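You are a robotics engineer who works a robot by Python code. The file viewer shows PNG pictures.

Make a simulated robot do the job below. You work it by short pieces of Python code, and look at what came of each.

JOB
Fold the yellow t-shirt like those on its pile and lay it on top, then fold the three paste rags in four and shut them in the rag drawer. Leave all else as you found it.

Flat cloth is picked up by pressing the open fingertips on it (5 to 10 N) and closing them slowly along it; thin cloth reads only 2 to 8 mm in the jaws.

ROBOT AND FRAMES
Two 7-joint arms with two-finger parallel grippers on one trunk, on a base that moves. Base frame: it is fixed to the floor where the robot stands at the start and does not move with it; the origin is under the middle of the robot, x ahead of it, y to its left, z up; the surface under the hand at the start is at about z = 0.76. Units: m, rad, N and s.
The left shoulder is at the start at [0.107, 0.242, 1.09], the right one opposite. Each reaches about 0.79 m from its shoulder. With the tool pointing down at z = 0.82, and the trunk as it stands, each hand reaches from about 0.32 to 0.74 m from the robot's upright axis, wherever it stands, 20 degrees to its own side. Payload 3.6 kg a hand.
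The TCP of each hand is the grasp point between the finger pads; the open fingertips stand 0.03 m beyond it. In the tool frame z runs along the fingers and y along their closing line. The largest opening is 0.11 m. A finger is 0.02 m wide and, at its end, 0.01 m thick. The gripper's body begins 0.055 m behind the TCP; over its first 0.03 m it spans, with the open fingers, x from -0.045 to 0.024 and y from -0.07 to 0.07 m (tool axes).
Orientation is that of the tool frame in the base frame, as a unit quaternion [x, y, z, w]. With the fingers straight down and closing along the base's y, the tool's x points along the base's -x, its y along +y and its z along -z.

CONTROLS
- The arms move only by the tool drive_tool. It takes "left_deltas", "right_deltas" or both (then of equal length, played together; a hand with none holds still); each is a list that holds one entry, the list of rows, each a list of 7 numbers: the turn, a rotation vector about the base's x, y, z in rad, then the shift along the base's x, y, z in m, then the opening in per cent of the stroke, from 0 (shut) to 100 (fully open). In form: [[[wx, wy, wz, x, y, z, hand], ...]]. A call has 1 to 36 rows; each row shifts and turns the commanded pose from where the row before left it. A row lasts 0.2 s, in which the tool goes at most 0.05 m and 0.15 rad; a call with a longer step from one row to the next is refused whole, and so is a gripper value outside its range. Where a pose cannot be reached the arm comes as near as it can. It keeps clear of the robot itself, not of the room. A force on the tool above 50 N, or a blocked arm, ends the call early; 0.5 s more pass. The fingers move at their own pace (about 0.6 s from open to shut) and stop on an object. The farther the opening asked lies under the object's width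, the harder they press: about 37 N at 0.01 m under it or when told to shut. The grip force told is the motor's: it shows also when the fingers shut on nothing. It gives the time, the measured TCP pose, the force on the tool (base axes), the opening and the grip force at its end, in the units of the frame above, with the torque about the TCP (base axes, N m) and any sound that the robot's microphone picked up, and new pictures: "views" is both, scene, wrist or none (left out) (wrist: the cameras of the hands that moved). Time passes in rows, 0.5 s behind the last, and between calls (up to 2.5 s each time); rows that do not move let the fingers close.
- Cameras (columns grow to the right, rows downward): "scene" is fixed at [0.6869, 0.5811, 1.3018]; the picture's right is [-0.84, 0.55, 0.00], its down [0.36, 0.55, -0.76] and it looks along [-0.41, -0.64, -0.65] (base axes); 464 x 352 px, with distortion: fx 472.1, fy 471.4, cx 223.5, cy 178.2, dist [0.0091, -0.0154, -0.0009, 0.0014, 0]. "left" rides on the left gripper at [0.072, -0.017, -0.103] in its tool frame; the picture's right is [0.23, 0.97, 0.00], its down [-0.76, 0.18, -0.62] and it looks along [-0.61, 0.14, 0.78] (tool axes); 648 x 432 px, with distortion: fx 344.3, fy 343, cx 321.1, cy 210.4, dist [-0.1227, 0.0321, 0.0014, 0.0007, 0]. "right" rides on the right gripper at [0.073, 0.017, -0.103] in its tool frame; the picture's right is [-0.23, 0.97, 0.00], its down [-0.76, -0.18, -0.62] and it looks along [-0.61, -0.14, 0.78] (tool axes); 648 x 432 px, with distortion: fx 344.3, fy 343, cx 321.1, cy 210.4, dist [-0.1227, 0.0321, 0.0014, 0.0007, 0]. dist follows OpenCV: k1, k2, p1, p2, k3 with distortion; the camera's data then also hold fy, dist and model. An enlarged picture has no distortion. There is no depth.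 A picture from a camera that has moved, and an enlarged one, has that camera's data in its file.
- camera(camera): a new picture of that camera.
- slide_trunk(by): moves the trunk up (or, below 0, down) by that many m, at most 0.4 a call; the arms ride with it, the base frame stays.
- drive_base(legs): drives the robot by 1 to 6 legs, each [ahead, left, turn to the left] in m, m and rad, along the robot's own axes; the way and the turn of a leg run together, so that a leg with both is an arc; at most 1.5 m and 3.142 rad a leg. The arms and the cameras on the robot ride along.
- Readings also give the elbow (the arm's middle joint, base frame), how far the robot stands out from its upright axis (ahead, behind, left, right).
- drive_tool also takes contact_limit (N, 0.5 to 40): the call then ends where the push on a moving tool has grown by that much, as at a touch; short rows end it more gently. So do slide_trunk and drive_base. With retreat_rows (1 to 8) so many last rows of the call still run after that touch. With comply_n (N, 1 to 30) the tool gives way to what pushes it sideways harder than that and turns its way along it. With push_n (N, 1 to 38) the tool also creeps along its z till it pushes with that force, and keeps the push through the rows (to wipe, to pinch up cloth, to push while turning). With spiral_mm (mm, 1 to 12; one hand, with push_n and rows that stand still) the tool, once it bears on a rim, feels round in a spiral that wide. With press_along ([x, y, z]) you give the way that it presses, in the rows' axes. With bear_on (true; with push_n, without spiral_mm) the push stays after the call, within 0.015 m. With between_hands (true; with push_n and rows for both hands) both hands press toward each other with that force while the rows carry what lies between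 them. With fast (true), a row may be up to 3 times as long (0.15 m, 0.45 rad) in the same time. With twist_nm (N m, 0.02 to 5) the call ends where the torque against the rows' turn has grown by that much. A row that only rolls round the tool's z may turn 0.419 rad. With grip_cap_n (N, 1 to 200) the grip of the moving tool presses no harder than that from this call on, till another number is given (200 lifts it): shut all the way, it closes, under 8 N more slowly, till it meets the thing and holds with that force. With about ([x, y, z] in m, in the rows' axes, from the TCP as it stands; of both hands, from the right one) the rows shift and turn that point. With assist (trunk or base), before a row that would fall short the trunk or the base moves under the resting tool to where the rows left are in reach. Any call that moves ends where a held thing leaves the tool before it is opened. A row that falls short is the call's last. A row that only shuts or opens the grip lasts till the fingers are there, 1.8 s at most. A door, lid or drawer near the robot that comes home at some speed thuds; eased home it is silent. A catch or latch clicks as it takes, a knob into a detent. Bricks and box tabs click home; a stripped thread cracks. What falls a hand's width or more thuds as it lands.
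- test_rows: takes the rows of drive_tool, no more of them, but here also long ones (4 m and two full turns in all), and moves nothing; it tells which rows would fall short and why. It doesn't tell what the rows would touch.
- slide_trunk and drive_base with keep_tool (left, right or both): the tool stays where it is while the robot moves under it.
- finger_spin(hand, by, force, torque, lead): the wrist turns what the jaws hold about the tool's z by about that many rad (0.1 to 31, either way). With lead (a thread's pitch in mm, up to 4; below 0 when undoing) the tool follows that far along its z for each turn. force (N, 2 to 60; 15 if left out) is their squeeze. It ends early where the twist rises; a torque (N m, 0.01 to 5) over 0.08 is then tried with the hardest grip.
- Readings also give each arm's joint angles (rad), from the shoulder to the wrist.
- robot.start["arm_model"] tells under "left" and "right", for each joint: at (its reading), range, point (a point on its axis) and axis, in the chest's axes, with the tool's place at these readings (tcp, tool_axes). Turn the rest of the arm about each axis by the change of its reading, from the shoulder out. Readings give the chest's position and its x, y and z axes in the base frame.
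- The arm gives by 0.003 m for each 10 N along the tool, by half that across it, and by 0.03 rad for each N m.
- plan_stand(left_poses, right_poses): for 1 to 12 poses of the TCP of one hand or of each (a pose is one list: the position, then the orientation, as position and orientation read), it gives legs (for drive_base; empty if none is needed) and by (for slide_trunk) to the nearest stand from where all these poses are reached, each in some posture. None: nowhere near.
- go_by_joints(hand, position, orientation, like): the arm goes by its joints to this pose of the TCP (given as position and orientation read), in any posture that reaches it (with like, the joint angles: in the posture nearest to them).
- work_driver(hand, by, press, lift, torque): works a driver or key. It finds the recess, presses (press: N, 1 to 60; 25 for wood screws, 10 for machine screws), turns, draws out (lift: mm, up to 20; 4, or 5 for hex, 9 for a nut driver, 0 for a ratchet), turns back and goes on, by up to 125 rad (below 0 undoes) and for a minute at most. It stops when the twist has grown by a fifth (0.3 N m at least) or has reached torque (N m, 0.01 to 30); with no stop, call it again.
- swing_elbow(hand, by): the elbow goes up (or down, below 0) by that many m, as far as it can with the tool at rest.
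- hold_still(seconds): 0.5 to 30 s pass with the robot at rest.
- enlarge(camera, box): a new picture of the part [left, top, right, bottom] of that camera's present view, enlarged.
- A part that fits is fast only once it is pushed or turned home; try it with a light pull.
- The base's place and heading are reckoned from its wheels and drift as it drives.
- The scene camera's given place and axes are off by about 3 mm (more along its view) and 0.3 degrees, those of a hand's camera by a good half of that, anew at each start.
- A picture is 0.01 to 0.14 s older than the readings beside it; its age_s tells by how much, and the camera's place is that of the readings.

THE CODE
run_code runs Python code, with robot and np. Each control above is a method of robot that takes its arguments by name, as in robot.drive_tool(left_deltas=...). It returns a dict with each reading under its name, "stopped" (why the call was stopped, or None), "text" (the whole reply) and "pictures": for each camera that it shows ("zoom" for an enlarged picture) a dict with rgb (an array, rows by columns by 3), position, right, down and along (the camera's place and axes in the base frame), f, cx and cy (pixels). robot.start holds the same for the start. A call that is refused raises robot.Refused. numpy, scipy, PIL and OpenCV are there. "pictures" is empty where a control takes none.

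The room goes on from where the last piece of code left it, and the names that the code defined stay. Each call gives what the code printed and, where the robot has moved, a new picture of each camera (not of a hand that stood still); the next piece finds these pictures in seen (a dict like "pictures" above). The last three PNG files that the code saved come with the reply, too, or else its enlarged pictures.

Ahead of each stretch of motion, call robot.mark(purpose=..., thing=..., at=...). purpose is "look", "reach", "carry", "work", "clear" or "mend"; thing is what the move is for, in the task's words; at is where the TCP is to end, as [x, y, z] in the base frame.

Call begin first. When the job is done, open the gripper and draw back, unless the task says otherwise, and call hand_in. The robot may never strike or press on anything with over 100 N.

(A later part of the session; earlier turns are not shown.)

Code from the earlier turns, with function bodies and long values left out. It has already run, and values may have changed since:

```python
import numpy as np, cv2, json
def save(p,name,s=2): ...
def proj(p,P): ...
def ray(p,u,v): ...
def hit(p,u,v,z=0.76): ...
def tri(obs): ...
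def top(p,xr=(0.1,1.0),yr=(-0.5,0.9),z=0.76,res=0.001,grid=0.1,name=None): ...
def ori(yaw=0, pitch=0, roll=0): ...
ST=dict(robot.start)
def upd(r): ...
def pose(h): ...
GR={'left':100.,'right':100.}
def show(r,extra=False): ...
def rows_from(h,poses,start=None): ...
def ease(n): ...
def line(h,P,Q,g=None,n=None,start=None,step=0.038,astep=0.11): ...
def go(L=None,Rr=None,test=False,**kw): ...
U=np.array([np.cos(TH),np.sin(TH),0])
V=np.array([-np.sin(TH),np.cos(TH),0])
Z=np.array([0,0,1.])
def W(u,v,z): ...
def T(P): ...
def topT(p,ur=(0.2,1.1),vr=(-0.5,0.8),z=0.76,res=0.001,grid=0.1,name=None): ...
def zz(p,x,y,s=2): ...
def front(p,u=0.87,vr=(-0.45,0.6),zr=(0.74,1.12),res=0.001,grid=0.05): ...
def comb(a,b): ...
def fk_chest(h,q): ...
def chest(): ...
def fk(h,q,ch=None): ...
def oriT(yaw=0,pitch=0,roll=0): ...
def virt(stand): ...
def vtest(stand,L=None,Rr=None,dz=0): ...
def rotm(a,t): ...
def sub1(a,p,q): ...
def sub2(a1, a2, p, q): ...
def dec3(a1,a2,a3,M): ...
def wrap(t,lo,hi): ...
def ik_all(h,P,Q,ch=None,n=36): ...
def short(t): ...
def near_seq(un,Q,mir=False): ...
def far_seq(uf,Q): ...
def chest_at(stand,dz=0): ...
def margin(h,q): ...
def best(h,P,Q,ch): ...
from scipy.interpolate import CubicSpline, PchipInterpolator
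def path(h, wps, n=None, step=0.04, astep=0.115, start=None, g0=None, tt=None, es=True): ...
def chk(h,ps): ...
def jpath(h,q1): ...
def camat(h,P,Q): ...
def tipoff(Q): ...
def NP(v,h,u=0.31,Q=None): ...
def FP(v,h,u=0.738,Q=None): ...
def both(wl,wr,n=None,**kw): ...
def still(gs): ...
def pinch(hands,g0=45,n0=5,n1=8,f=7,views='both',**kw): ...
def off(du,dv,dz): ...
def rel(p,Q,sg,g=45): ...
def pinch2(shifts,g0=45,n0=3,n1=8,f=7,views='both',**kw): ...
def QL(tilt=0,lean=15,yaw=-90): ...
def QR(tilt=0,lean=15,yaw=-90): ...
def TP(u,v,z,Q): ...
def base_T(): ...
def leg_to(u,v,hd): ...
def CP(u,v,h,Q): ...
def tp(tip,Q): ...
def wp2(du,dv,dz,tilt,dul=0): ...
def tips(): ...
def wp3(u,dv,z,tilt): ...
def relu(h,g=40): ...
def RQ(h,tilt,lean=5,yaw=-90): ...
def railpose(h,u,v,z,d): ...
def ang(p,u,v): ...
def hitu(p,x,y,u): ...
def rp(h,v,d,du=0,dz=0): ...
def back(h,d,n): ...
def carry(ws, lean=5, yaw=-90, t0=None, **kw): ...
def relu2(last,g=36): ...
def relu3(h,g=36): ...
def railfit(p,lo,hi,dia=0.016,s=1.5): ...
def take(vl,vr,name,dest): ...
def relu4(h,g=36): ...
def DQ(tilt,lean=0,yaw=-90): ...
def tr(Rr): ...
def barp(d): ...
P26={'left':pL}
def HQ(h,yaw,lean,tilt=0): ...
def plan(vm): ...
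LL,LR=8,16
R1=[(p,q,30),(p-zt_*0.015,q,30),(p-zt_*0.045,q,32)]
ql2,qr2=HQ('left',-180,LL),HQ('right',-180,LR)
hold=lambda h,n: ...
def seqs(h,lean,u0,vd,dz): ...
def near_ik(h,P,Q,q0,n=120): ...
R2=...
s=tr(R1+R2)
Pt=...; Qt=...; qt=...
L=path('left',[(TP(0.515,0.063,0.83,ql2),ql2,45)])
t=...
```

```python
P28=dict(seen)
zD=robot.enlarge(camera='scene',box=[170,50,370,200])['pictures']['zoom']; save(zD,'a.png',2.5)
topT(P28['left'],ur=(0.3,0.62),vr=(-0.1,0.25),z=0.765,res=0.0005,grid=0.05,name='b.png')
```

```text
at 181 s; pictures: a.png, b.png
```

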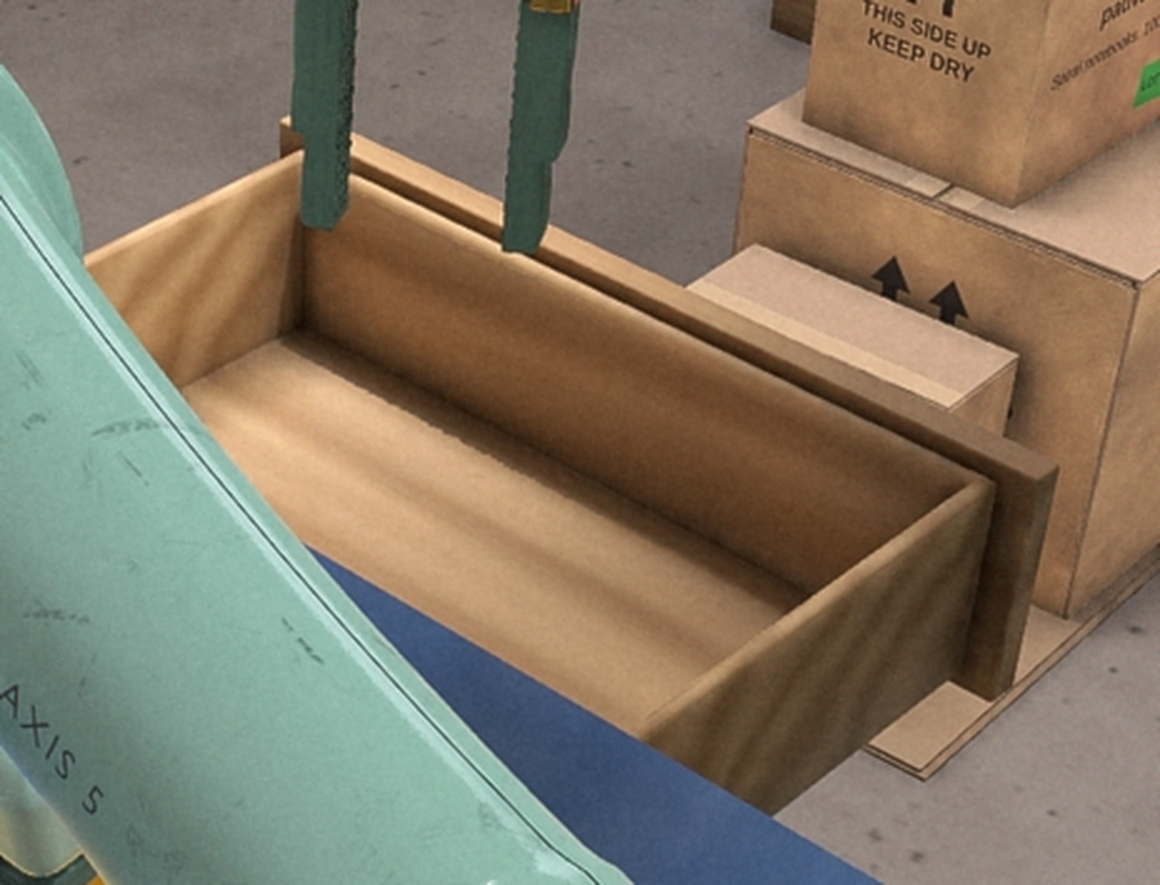

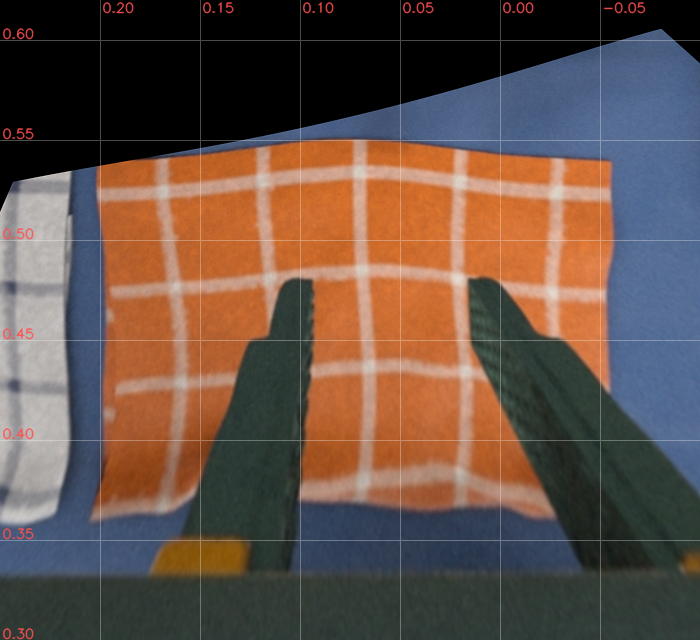

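```python
pL=P26['left']
def fromtop(col,row,z=0.72): 
    return tuple(proj(pL,W(0.4-row*0.0006,0.15-col*0.0006,z)))
for n,a,b in[('inner top left front',zz(zD,972,478,2.5),(pL,*fromtop(218,608))),('floor right front',zz(zD,300,331,2.5),(pL,*fromtop(664,480))),('face top left',zz(zD,1058,466,2.5),(pL,*fromtop(181,662)))]:
    X,e=tri([a,b]);print(n,T(X),e)
print(T(hit(*zz(zD,303,160,2.5),0.722)),T(hit(*zz(zD,640,735,2.5),0.722)))
p=P28['right']
for n,x in[('left wall top',(247,48)),('right wall top',(593,173)),('right floor',(541,153))]:
    print(n,[T(hit(p,*x,z)) for z in(0.73,0.64)])
print('table edge',T(hit(p,400,98,0.769)))
R3=path('right',[(TP(0.392,0.069,0.835,qr2),qr2,45)])
r=go(None,R3,views='both')
topT(r['pictures']['right'],ur=(0.3,0.5),vr=(-0.08,0.22),z=0.773,res=0.0005,grid=0.05,name='b.png')
```

```text
inner top left front [0.0497 0.0211 0.7347] [array([-0. ,  0.1]), array([-0.1,  0.1])]
floor right front [ 0.0677 -0.3025  0.662 ] [array([0.3, 0.2]), array([0.2, 0.1])]
face top left [0.0267 0.0423 0.7403] [array([ 1.1, -1. ]), array([ 0.9, -0.7])]
[ 0.0367 -0.3319  0.722 ] [0.2319 0.0191 0.722 ]
left wall top [array([0.2694, 0.0178, 0.73  ]), array([0.2591, 0.0376, 0.64  ])]
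right wall top [array([ 0.264 , -0.3267,  0.73  ]), array([ 0.252, -0.409,  0.64 ])]
right floor [array([ 0.2641, -0.2638,  0.73  ]), array([ 0.2522, -0.3275,  0.64  ])]
table edge [ 0.2725 -0.1089  0.769 ]
t=182.1 stop=None
 left p=[0.495, 0.1696, 0.8596] q=[0.992, 0.104, -0.069, 0.007] F=[0.7, -0.1, -0.3] open=0.0486 g=0.0 j=[1.03, 0.9, -0.66, 1.87, 2.27, -2.44, -0.48]
 right p=[0.3615, 0.1468, 0.8637] q=[0.985, 0.106, 0.138, -0.013] F=[0.4, 0.6, -0.1] open=0.0497 g=0.2 j=[1.87, -0.26, -1.76, 1.52, -2.11, 1.4, 0.44]
 base=[-0.0611, 0.295, -0.778] chest=[0.001, 0.2331, 1.0952] trunk=[-0.208, 0.555]
 | right joints allow a turn about the tool's z of: [2.967, -3.491]
at 182 s; pictures: scene, right, b.png
```

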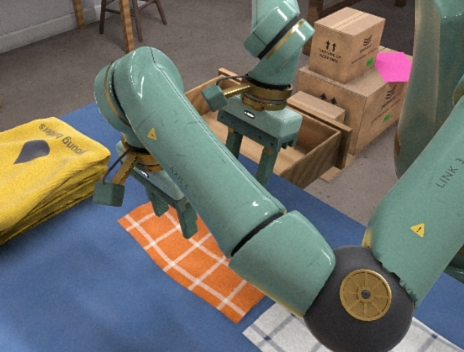

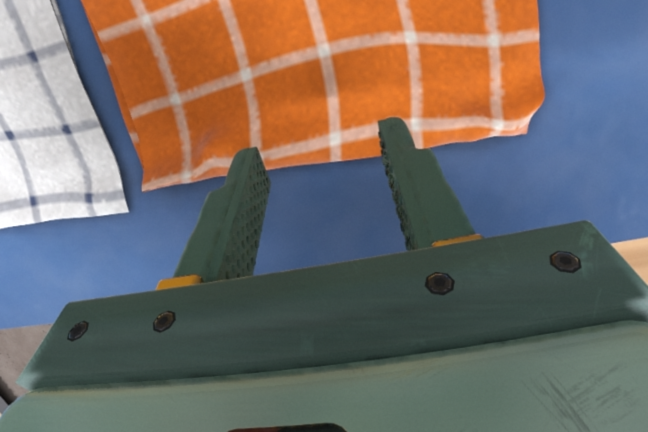

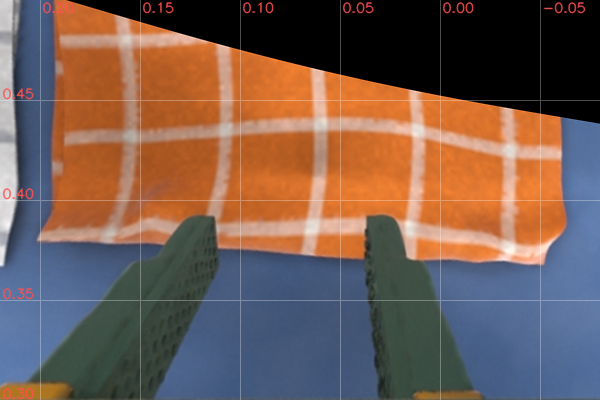

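```python
def pinch3(hands,g0=45,f=8,n0=5,views='both'):
    gs=[g0]*n0+list(np.linspace(g0,13,7)[1:])+[0,0]
    r=upd(robot.drive_tool(**{h+'_deltas':still(gs) for h in hands},push_n=f,press_along=[0,0,-1],views=views))
    for h in hands: GR[h]=0.
    show(r); return r
L,Rr=both([(TP(0.513,0.071,0.774,ql2),ql2,45)],[(TP(0.394,0.064,0.784,qr2),qr2,45)],n=3)
r=go(L,Rr)
r=pinch3(['left','right']); print([T(x) for x in tips()])
z=robot.enlarge(camera='left',box=[200,40,440,200])['pictures']['zoom']; save(z,'a.png',1.5)
```

```text
t=183.1 stop=None
 left p=[0.4907, 0.178, 0.8035] q=[0.992, 0.104, -0.07, 0.007] F=[0.6, -0.1, -0.1] open=0.0486 g=0.1 j=[0.83, 0.86, -0.56, 1.86, 2.06, -2.35, -0.62]
 right p=[0.3638, 0.1434, 0.8126] q=[0.985, 0.106, 0.139, -0.013] F=[0.5, 0.6, 0.7] open=0.0497 g=0.0 j=[1.77, -0.26, -1.84, 1.47, -2.17, 1.32, 0.46]
 base=[-0.0611, 0.295, -0.776] chest=[0.0011, 0.2334, 1.0952] trunk=[-0.208, 0.555]
 | left joints allow a turn about the tool's z of: [2.618, -3.84]
 | right joints allow a turn about the tool's z of: [2.967, -3.665]
t=186.7 stop=None
 left p=[0.4911, 0.1775, 0.7921] q=[0.992, 0.104, -0.069, 0.011] F=[-0.9, 1.2, 7.2] open=0.0022 g=36.1 j=[0.8, 0.84, -0.55, 1.85, 2.01, -2.33, -0.67]
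 right p=[0.3631, 0.1438, 0.7985] q=[0.985, 0.104, 0.139, -0.014] F=[0.3, -0.4, 10.0] open=0.0020 g=37.1 j=[1.74, -0.27, -1.86, 1.46, -2.19, 1.3, 0.47]
 base=[-0.0611, 0.295, -0.776] chest=[0.0001, 0.2337, 1.0955] trunk=[-0.208, 0.555]
 | left joints allow a turn about the tool's z of: [2.618, -3.84]
 | right joints allow a turn about the tool's z of: [2.967, -3.665]
[array([0.5131, 0.0713, 0.7624]), array([0.3934, 0.0651, 0.7697])]
at 187 s; pictures: scene, right, left, a.png
```

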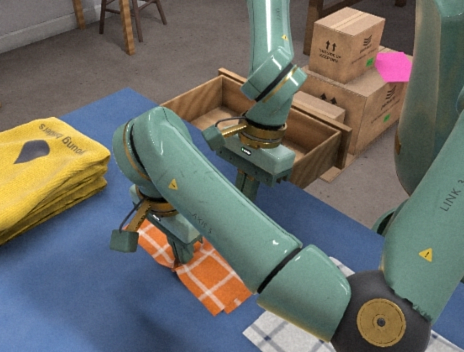

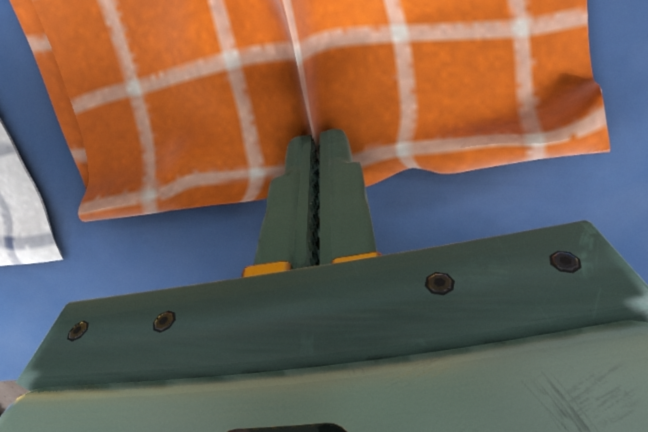

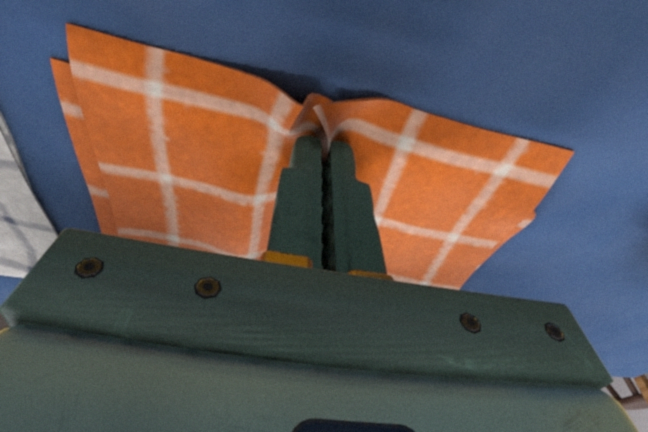

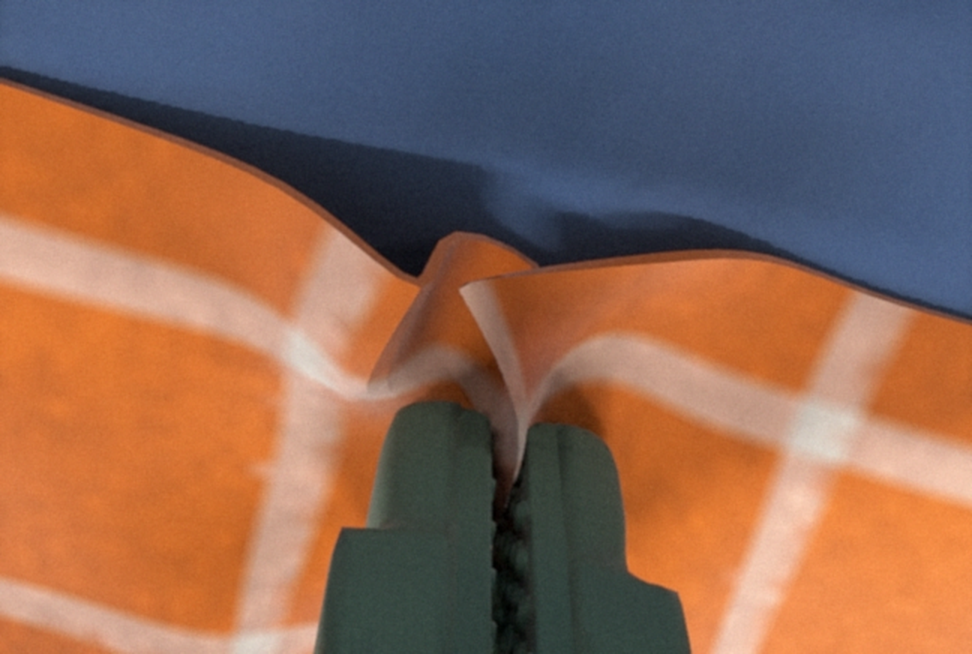

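```python
robot.mark(purpose='mend',thing='orange paste rag, grip both layers',at=TP(0.513,0.071,0.762,ql2).tolist())
gs=list(np.linspace(0,50,7)[1:])
r=upd(robot.drive_tool(left_deltas=still(gs),right_deltas=still(gs),views='wrist')); GR['left']=GR['right']=50.; show(r)
```

```text
t=199.8 stop=None
 left p=[0.4921, 0.1775, 0.7924] q=[0.992, 0.103, -0.072, 0.008] F=[-0.1, -0.2, 1.1] open=0.0546 g=0.0 j=[0.81, 0.84, -0.56, 1.84, 2.02, -2.33, -0.66]
 right p=[0.364, 0.1437, 0.7989] q=[0.985, 0.104, 0.138, -0.015] F=[0.5, -0.1, 1.2] open=0.0554 g=0.1 j=[1.74, -0.27, -1.86, 1.45, -2.18, 1.3, 0.47]
 base=[-0.0611, 0.295, -0.776] chest=[0.0011, 0.2333, 1.0953] trunk=[-0.208, 0.555]
 | left joints allow a turn about the tool's z of: [2.618, -3.84]
 | right joints allow a turn about the tool's z of: [2.967, -3.665]
at 200 s; pictures: scene, right, left
```

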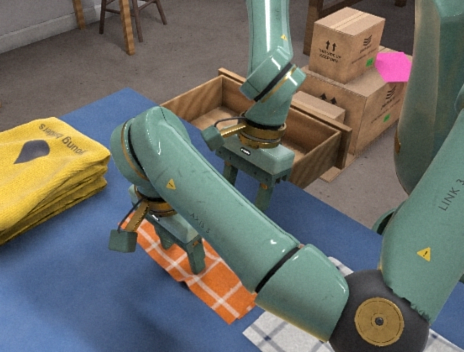

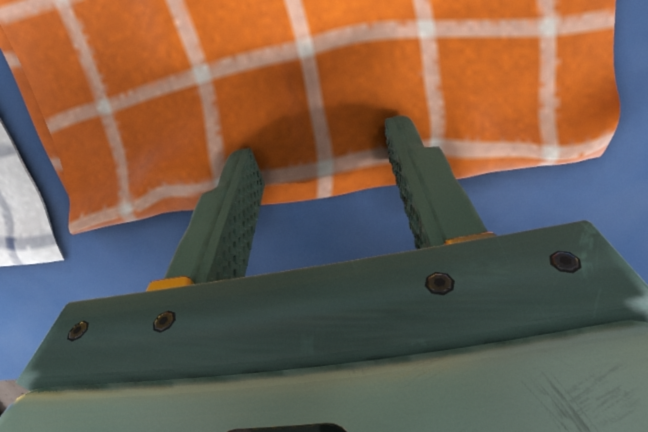

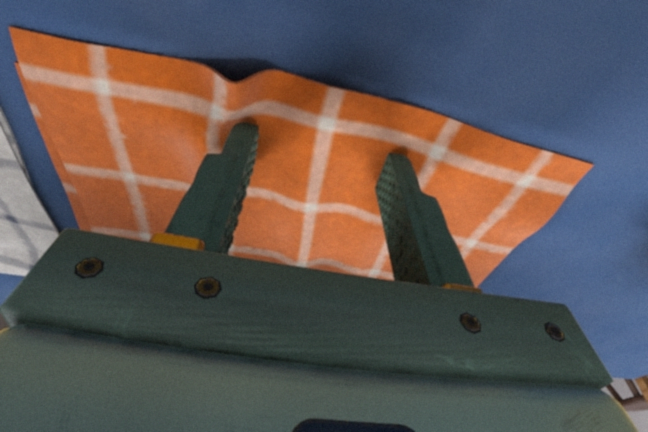

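```python
def pinch4(hands,g0=50,f=10,n0=4,views='both'):
    gs=[g0]*n0+list(np.arange(g0-3.1,5,-3.1))+[0]
    r=upd(robot.drive_tool(**{h+'_deltas':still(gs) for h in hands},push_n=f,press_along=[0,0,-1],views=views))
    for h in hands: GR[h]=0.
    show(r); return r
r=pinch4(['left','right']); print([T(x) for x in tips()])
z=robot.enlarge(camera='left',box=[200,40,440,200])['pictures']['zoom']; save(z,'a.png',1.5)
```

```text
t=205.7 stop=stopped in row 16 (left hand): the held thing left the tool; the commanded pose is now the measured one
 left p=[0.4929, 0.177, 0.792] q=[0.992, 0.105, -0.068, 0.007] F=[0.8, 0.3, 1.4] open=0.0134 g=0.2 j=[0.81, 0.84, -0.56, 1.84, 2.01, -2.32, -0.66]
 right p=[0.364, 0.1438, 0.7993] q=[0.985, 0.102, 0.14, -0.018] F=[1.5, -0.7, 3.6] open=0.0092 g=15.4 j=[1.74, -0.26, -1.85, 1.46, -2.19, 1.29, 0.48]
 base=[-0.0611, 0.2949, -0.778] chest=[0.001, 0.2333, 1.0952] trunk=[-0.208, 0.555]
 | left joints allow a turn about the tool's z of: [2.618, -3.84]
 | right joints allow a turn about the tool's z of: [2.967, -3.665]
 | stopped in row 16 (left hand): the held thing left the tool; the commanded pose is now the measured one
[array([0.5148, 0.0707, 0.7623]), array([0.3943, 0.0652, 0.7705])]
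at 206 s; pictures: scene, right, left, a.png
```

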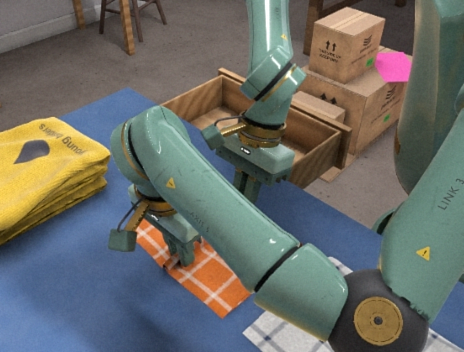

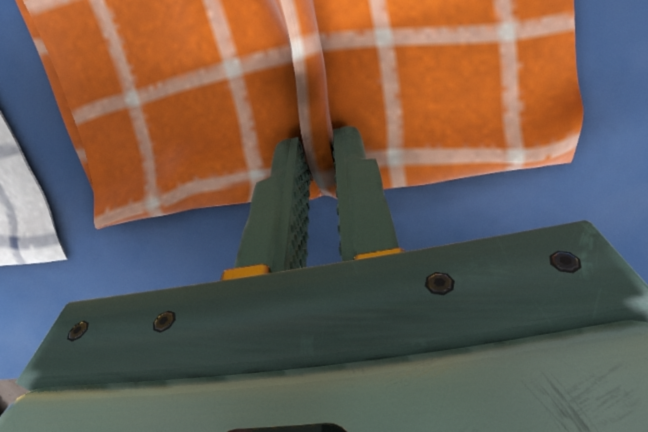

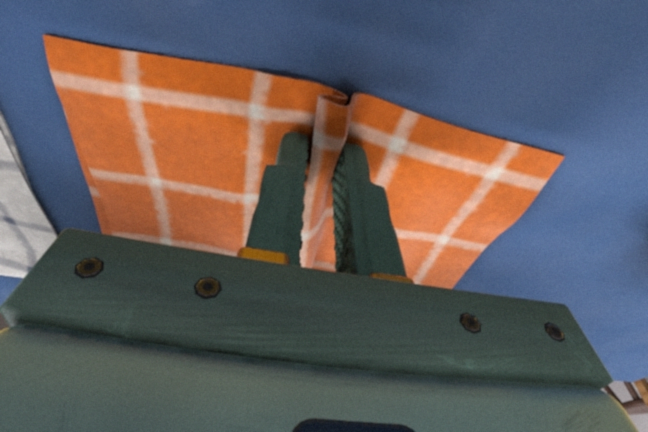

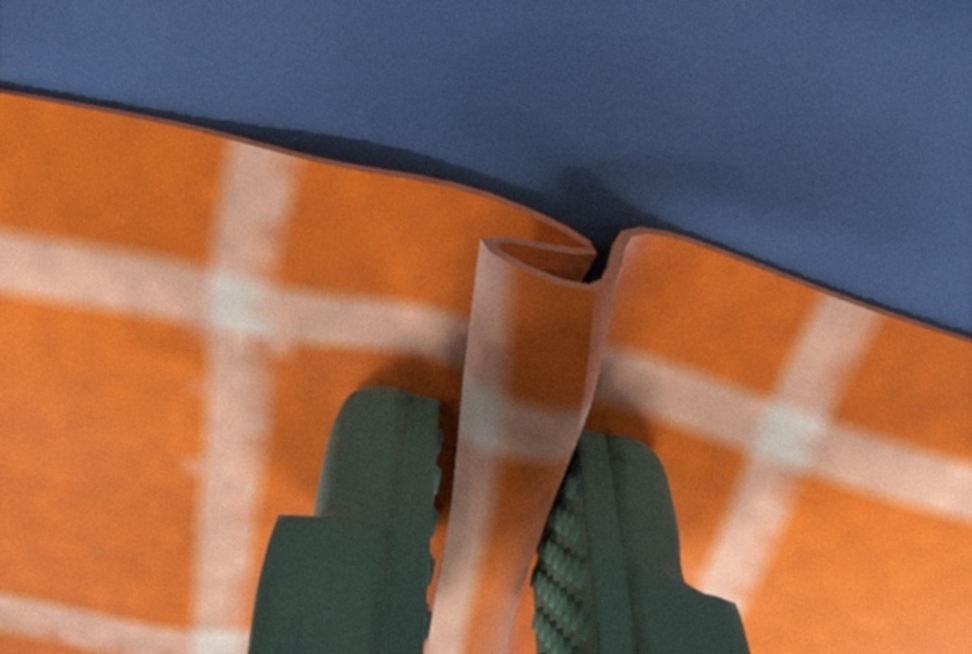

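```python
r=upd(robot.drive_tool(left_deltas=still([12,12,6,0]),right_deltas=still([8.4,8.4,0,0]),push_n=7,press_along=[0,0,-1],views='wrist')); show(r); GR['left']=GR['right']=0.
z=robot.enlarge(camera='left',box=[200,40,440,200])['pictures']['zoom']; save(z,'a.png',1.5)
```

```text
t=212.7 stop=None
 left p=[0.4925, 0.1773, 0.7917] q=[0.992, 0.106, -0.068, 0.007] F=[-0.4, 1.3, 6.0] open=0.0033 g=36.8 j=[0.82, 0.85, -0.57, 1.84, 2.01, -2.31, -0.67]
 right p=[0.3641, 0.1442, 0.799] q=[0.984, 0.102, 0.142, -0.018] F=[2.0, 0.0, 7.2] open=0.0079 g=26.7 j=[1.74, -0.26, -1.86, 1.46, -2.19, 1.29, 0.48]
 base=[-0.0611, 0.295, -0.776] chest=[0.0005, 0.2336, 1.0952] trunk=[-0.208, 0.555]
 | left joints allow a turn about the tool's z of: [2.618, -3.84]
 | right joints allow a turn about the tool's z of: [2.967, -3.665]
at 213 s; pictures: scene, right, left, a.png
```

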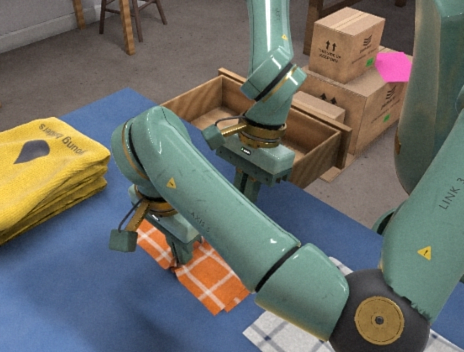

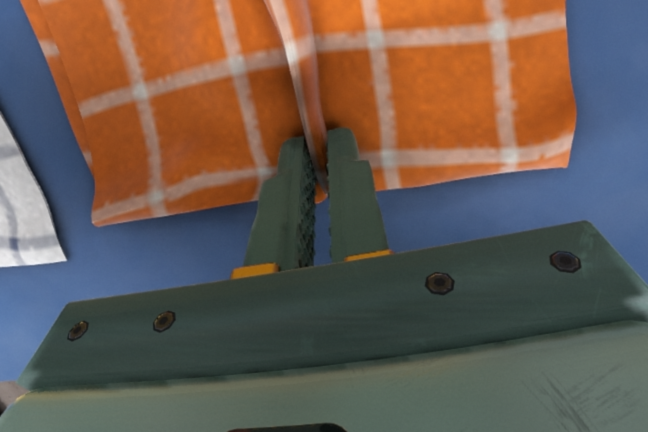

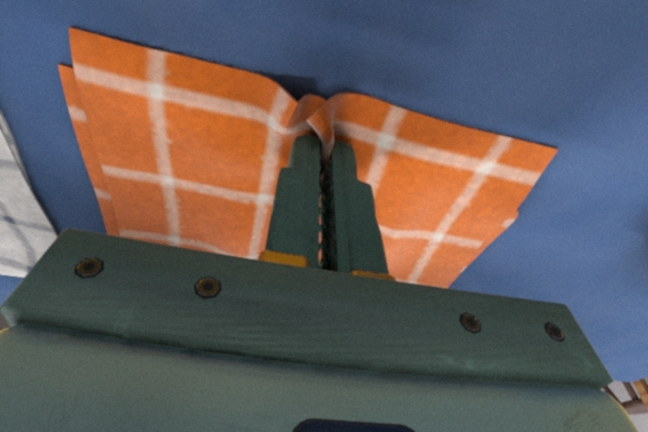

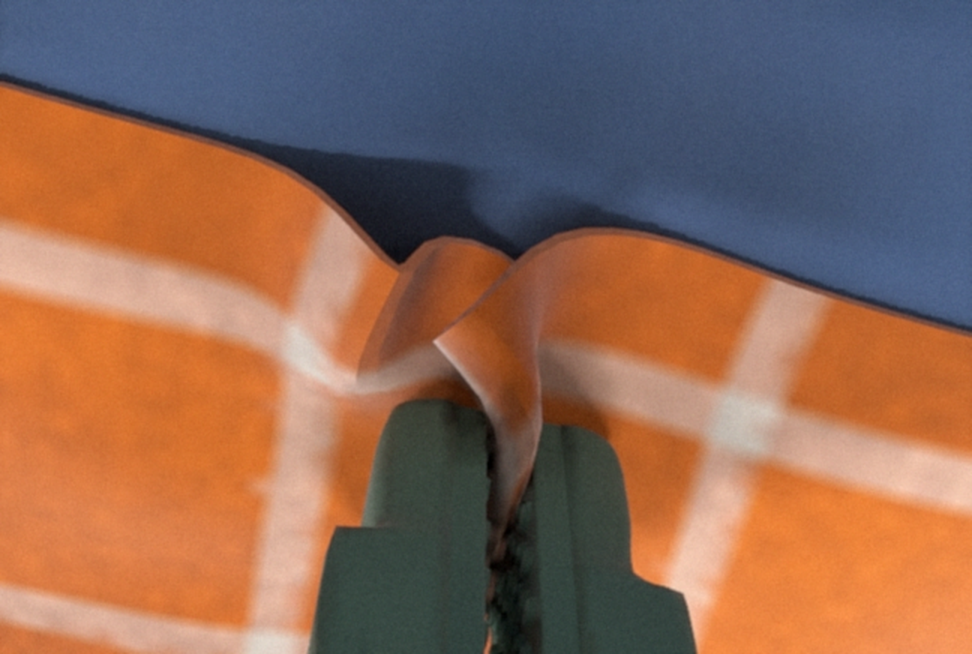

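```python
pl,_=pose('left');pr,_=pose('right')
robot.mark(purpose='work',thing='orange paste rag, second fold',at=(pr+Z*0.14).tolist())
L,Rr=both([(pl+Z*0.14,ql2,0)],[(pr+Z*0.14,qr2,0)],n=7)
r=go(L,Rr,views='both')
z=robot.enlarge(camera='left',box=[200,0,440,160])['pictures']['zoom']; save(z,'a.png',1.5)
z=robot.enlarge(camera='scene',box=[110,130,310,300])['pictures']['zoom']; save(z,'b.png',2)
```

```text
t=214.6 stop=None
 left p=[0.4925, 0.1776, 0.9285] q=[0.992, 0.102, -0.068, 0.006] F=[0.0, 0.0, -0.4] open=0.0033 g=36.8 j=[1.31, 1.01, -0.83, 1.91, 2.51, -2.46, -0.38]
 right p=[0.3638, 0.1441, 0.9369] q=[0.985, 0.104, 0.136, -0.015] F=[1.0, 0.4, 0.1] open=0.0037 g=11.4 j=[2.01, -0.24, -1.65, 1.51, -2.0, 1.5, 0.35]
 base=[-0.0611, 0.295, -0.776] chest=[0.0014, 0.2333, 1.0952] trunk=[-0.208, 0.555]
 | left joints allow a turn about the tool's z of: [2.793, -3.84]
 | right joints allow a turn about the tool's z of: [3.142, -3.316]
at 215 s; pictures: scene, right, left, a.png, b.png
```

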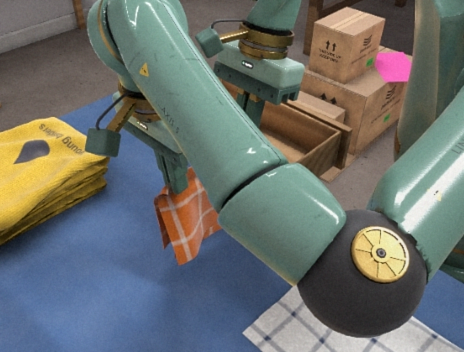

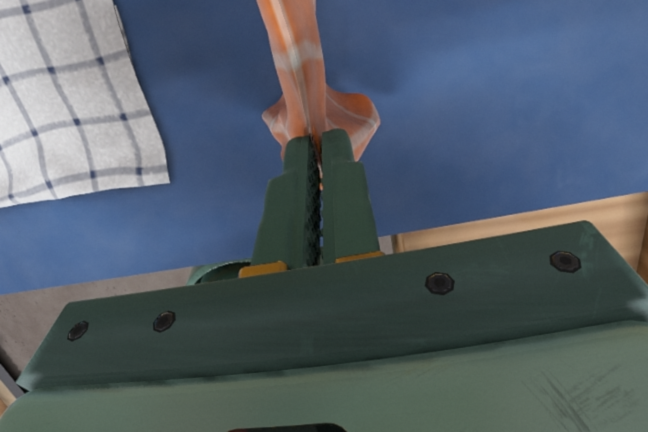

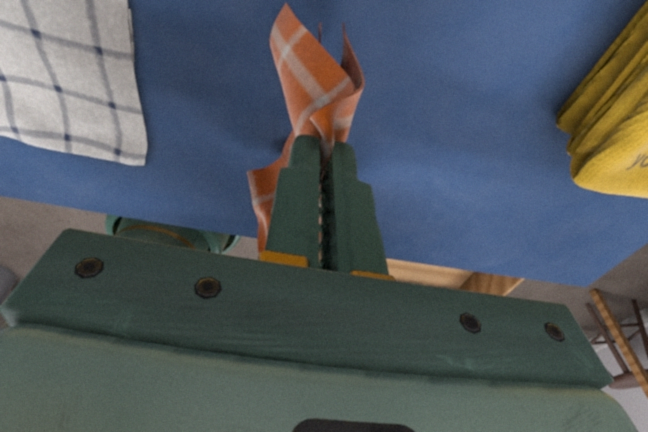

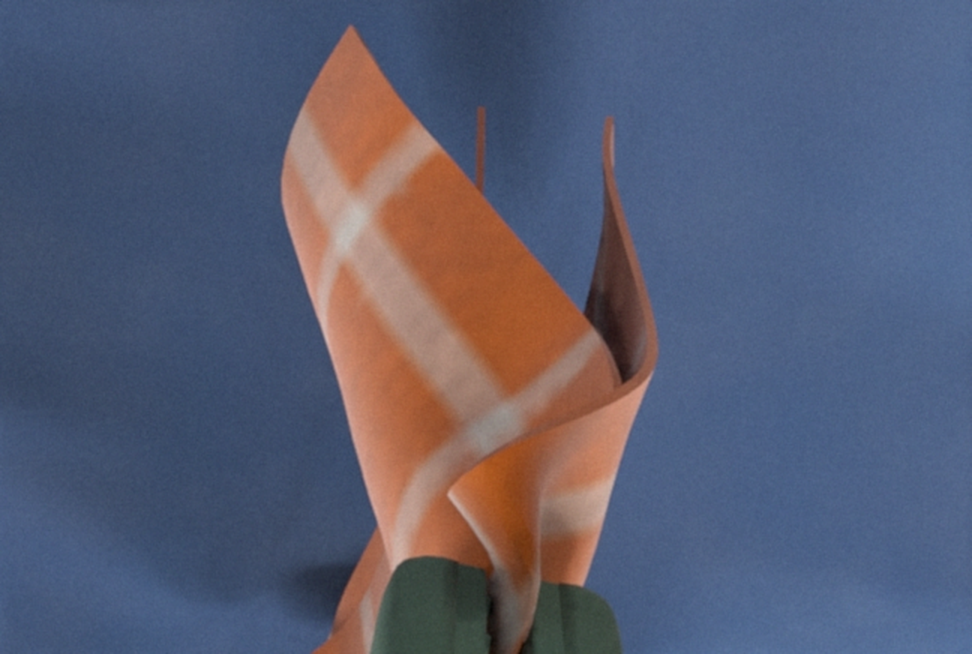

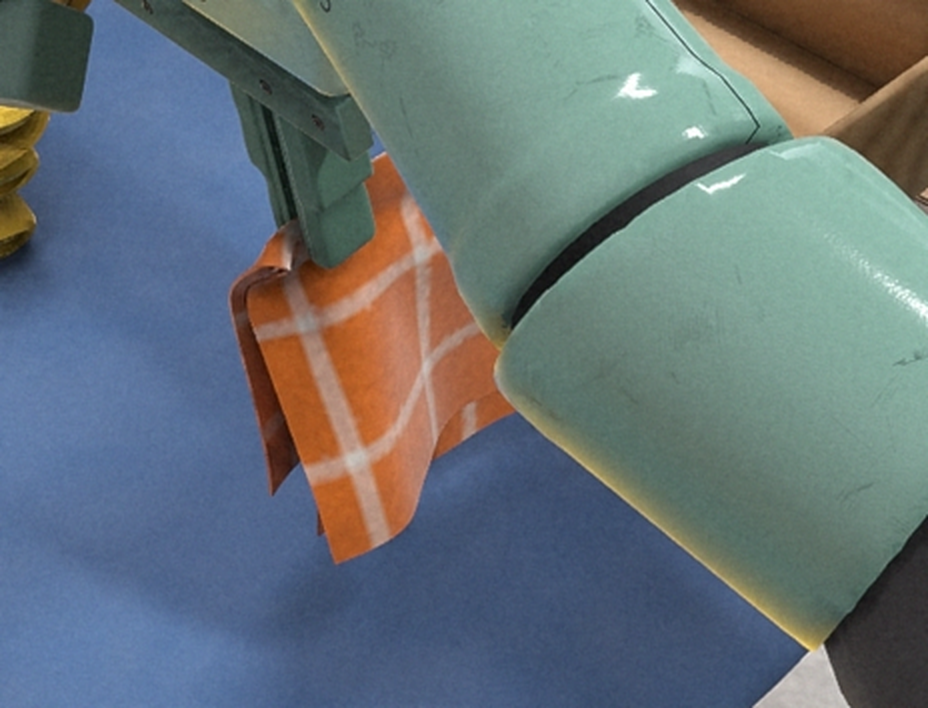

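```python
def pair(wps,n,t0=None,tt=None,es=True,half=None,dzr=None):
    # wps: (u,v,z,yaw,tilt) of the point between the fingertips (z of the left tips)
    a,b=t0 or tips(); c0=(a+b)/2; half=np.linalg.norm((a-b)[:2])/2 if half is None else half; dzr=b[2]-a[2] if dzr is None else dzr
    y0=np.degrees(np.arctan2((a-b)@V,(a-b)@U))-180
    pts=np.array([[c0@U,c0@V,a[2],y0,PT[0]]]+[list(w) for w in wps],float)
    d=np.maximum(np.linalg.norm(np.diff(pts[:,:3],axis=0),axis=1)/0.035,np.abs(np.diff(pts[:,3]))/6)
    t=np.r_[0,np.cumsum(np.maximum(d,0.5))] if tt is None else np.array(tt,float); t/=t[-1]
    X=PchipInterpolator(t,pts)(np.clip(ease(n) if es else np.arange(1,n+1)/n,0,1)); L=[];Rr=[]
    for k,(u,v,z,y,tl) in enumerate(X):
        dd=np.cos(np.radians(y+180))*U+np.sin(np.radians(y+180))*V
        yy=y+(PT[1]-y0)*(1-(k+1)/n)
        qa,qb=HQ('left',yy,LL,tl),HQ('right',yy,LR,tl)
        L.append((tp(W(u,v,z)+half*dd,qa),qa,0));Rr.append((tp(W(u,v,z+dzr)-half*dd,qb),qb,0))
    return L,Rr,(X[-1][4],X[-1][3])
PT=(0,-180)
L,Rr,PTn=pair([(0.35,-0.04,0.91,-138,0),(0.222,-0.145,0.89,-95,3),(0.218,-0.15,0.83,-90,8)],20)
print(chk('left',L),chk('right',Rr))
t=go(L,Rr,test=True)
if 'every row is in reach' in t['text']:
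    robot.mark(purpose='carry',thing='orange paste rag into the rag drawer',at=W(0.12,-0.21,0.68).tolist())
    r=go(L,Rr,views='both'); PT=PTn; print([T(x) for x in tips()])
```

```text
(20, np.float64(0.031), np.float64(0.115)) (20, np.float64(0.027), np.float64(0.114))
every row is in reach
t=221.3 stop=None
 left p=[0.2268, -0.0395, 0.8595] q=[0.621, 0.777, 0.011, 0.1] F=[0.9, -0.4, -0.4] open=0.0033 g=37.0 j=[1.69, 0.1, -1.6, 1.82, 1.91, -2.0, 1.81]
 right p=[0.2543, -0.1693, 0.8675] q=[0.63, 0.761, 0.14, -0.063] F=[0.6, 0.5, 1.0] open=0.0035 g=9.9 j=[1.88, 0.52, -1.81, 1.49, -1.63, 1.49, -2.09]
 base=[-0.0611, 0.295, -0.776] chest=[0.0007, 0.2338, 1.0964] trunk=[-0.208, 0.555]
 | left joints allow a turn about the tool's z of: [5.061, -1.222]
 | right joints allow a turn about the tool's z of: [5.061, -0.873]
[array([ 0.2179, -0.09  ,  0.8301]), array([ 0.2177, -0.2104,  0.8389])]
at 221 s; pictures: scene, right, left
```

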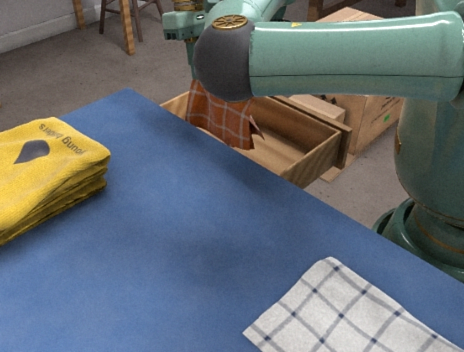

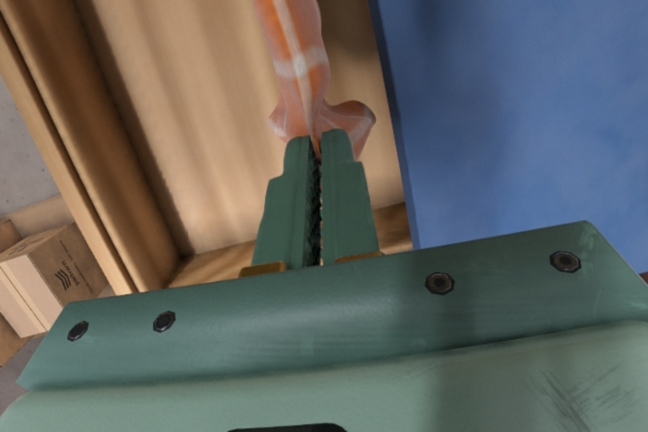

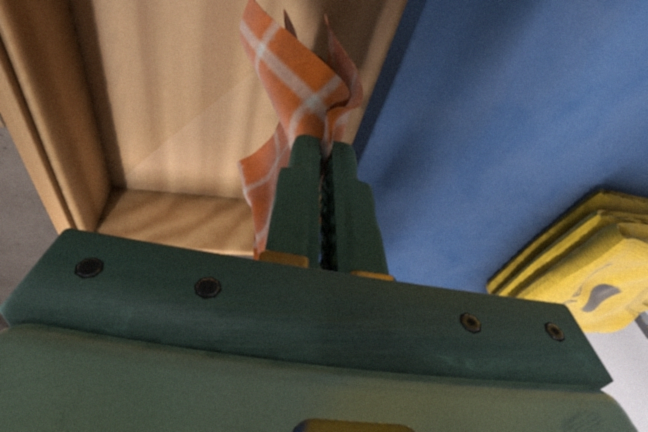

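```python
import inspect
print(tips())
print(PT)
r=robot.camera(camera='scene'); save(r['pictures']['scene'],'s.png') if False else None
```

```text
[array([ 0.23187444, -0.04271482,  0.83010757]), array([ 0.25671641, -0.1605226 ,  0.83891472])]
(np.float64(7.999999999999999), np.float64(-90.00000000000001))
at 222 s; pictures: none, as the robot has not moved
```

```python
for c in ('scene','left','right'):
    p=robot.camera(camera=c)['pictures'][c]
    from PIL import Image
    im=Image.fromarray(p['rgb']); 
    im=im.resize((int(im.width*1.6),int(im.height*1.6)),Image.LANCZOS); im.save(c+'_now.png')
```

```text
at 222 s; pictures: scene_now.png, left_now.png, right_now.png
```

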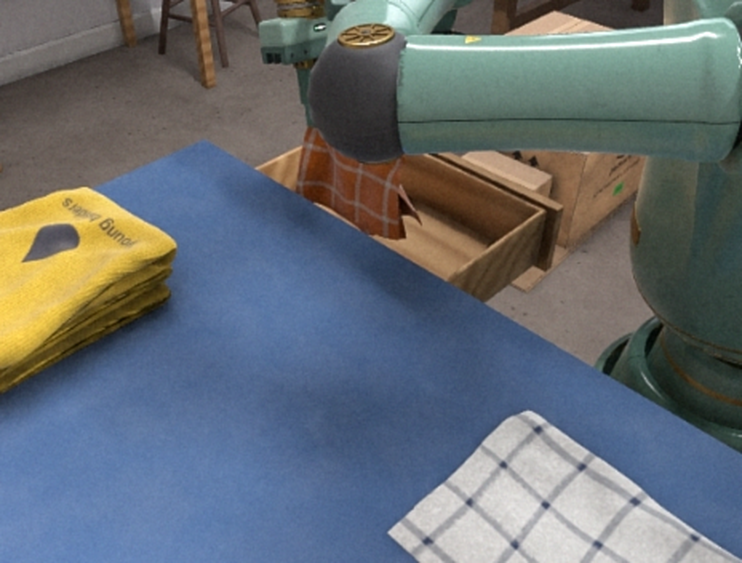

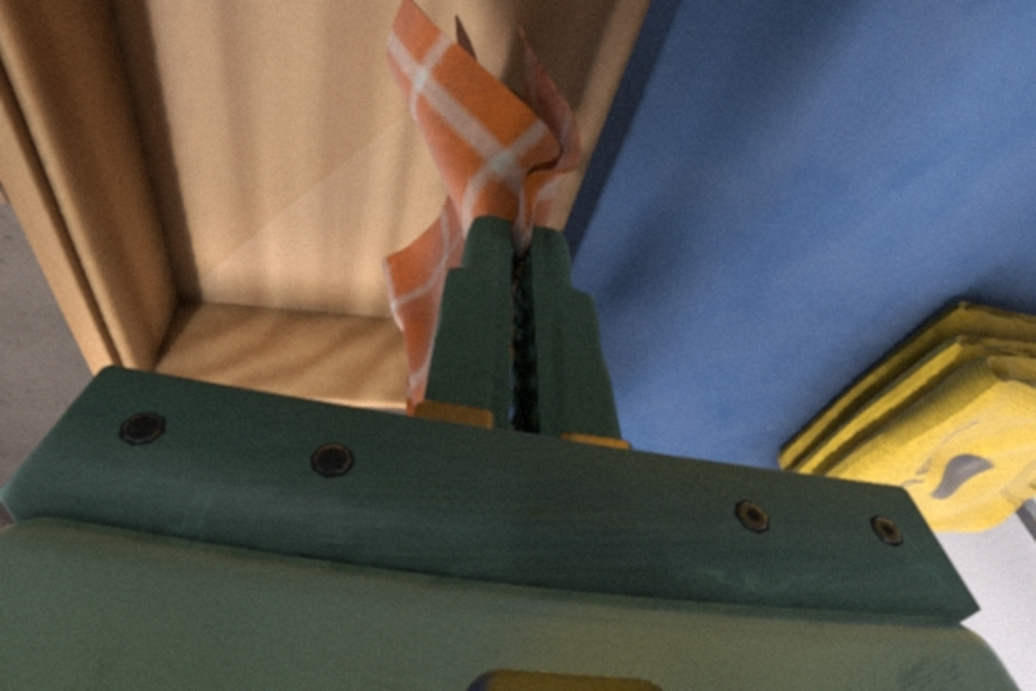

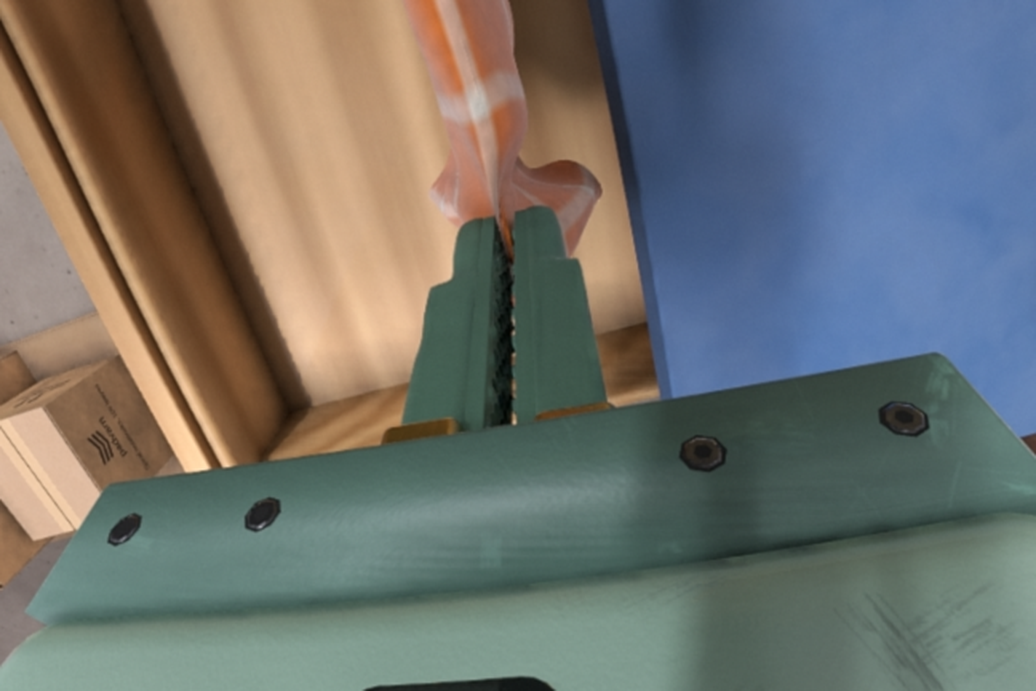

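```python
L,Rr,PTn=pair([(0.240,-0.15,0.775,-90,14),(0.236,-0.15,0.745,-90,14),(0.19,-0.15,0.722,-90,12)],n=9)
print(chk('left',L),chk('right',Rr))
r=go(L,Rr,test=True)
t0=[ (L[-1][0]+0.03*L[-1][1].apply([0,0,1])), (Rr[-1][0]+0.03*Rr[-1][1].apply([0,0,1]))]
print([T(t) for t in t0])
```

```text
(9, np.float64(0.021), np.float64(0.035)) (9, np.float64(0.021), np.float64(0.035))
every row is in reach
[array([ 0.19  , -0.0898,  0.722 ]), array([ 0.19  , -0.2102,  0.7308])]
at 222 s; pictures: scene
```

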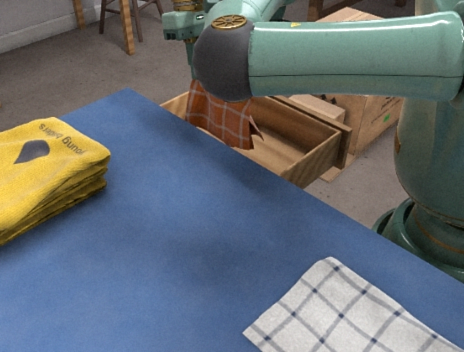

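```python
for h,v,dz in (('left',-0.09,0),('right',-0.21,0.009)):
    Q=HQ(h,-90,LL if h=='left' else LR,0)
    print(h,best(h,TP(0.12,v,0.643+dz,Q),Q,chest()))
robot.mark(purpose='carry',thing='orange paste rag into the rag drawer',at=TP(0.12,-0.09,0.643,HQ('left',-90,LL,0)).tolist())
r=go(L,Rr,views='both',contact_limit=8); PT=PTn
print([T(t) for t in tips()])
for c in ('scene','left','right'): save(r['pictures'][c],c+'_now.png',1.6)
```

```text
left {'N-': (np.float64(0.32), array([ 1.04, -0.08, -1.52,  1.45,  1.25, -1.81,  1.49]), array([0.3372, 0.1311, 0.8774])), 'N+': (np.float64(0.27), array([ 1.37, -0.13, -1.89,  1.45, -2.55,  1.46, -2.4 ]), array([0.3553, 0.0821, 0.9526]))}
right {'N-': (np.float64(1.0), array([ 1.12,  0.6 , -1.23,  1.42,  1.85, -1.78,  1.87]), array([-0.15  , -0.1858,  0.9248])), 'N+': (np.float64(0.8), array([ 1.45,  0.62, -1.76,  1.42, -1.92,  1.4 , -2.19]), array([-0.1345, -0.2174,  0.991 ]))}
t=228.5 stop=None
 left p=[0.1975, -0.0451, 0.7507] q=[0.618, 0.776, 0.039, 0.122] F=[0.8, 0.0, 0.3] open=0.0033 g=36.5 j=[1.47, -0.03, -1.74, 1.66, 1.62, -1.93, 1.81]
 right p=[0.2253, -0.1755, 0.7592] q=[0.63, 0.757, 0.169, -0.044] F=[0.1, 0.3, 0.1] open=0.0035 g=9.9 j=[1.65, 0.61, -1.82, 1.52, -1.7, 1.22, -2.06]
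 base=[-0.0611, 0.295, -0.776] chest=[0.001, 0.2331, 1.0955] trunk=[-0.208, 0.555]
 | left joints allow a turn about the tool's z of: [4.712, -1.222]
 | right joints allow a turn about the tool's z of: [5.585, -0.873]
[array([ 0.1902, -0.0893,  0.7217]), array([ 0.1901, -0.2103,  0.731 ])]
at 228 s; pictures: scene, right, left, scene_now.png, left_now.png, right_now.png
```

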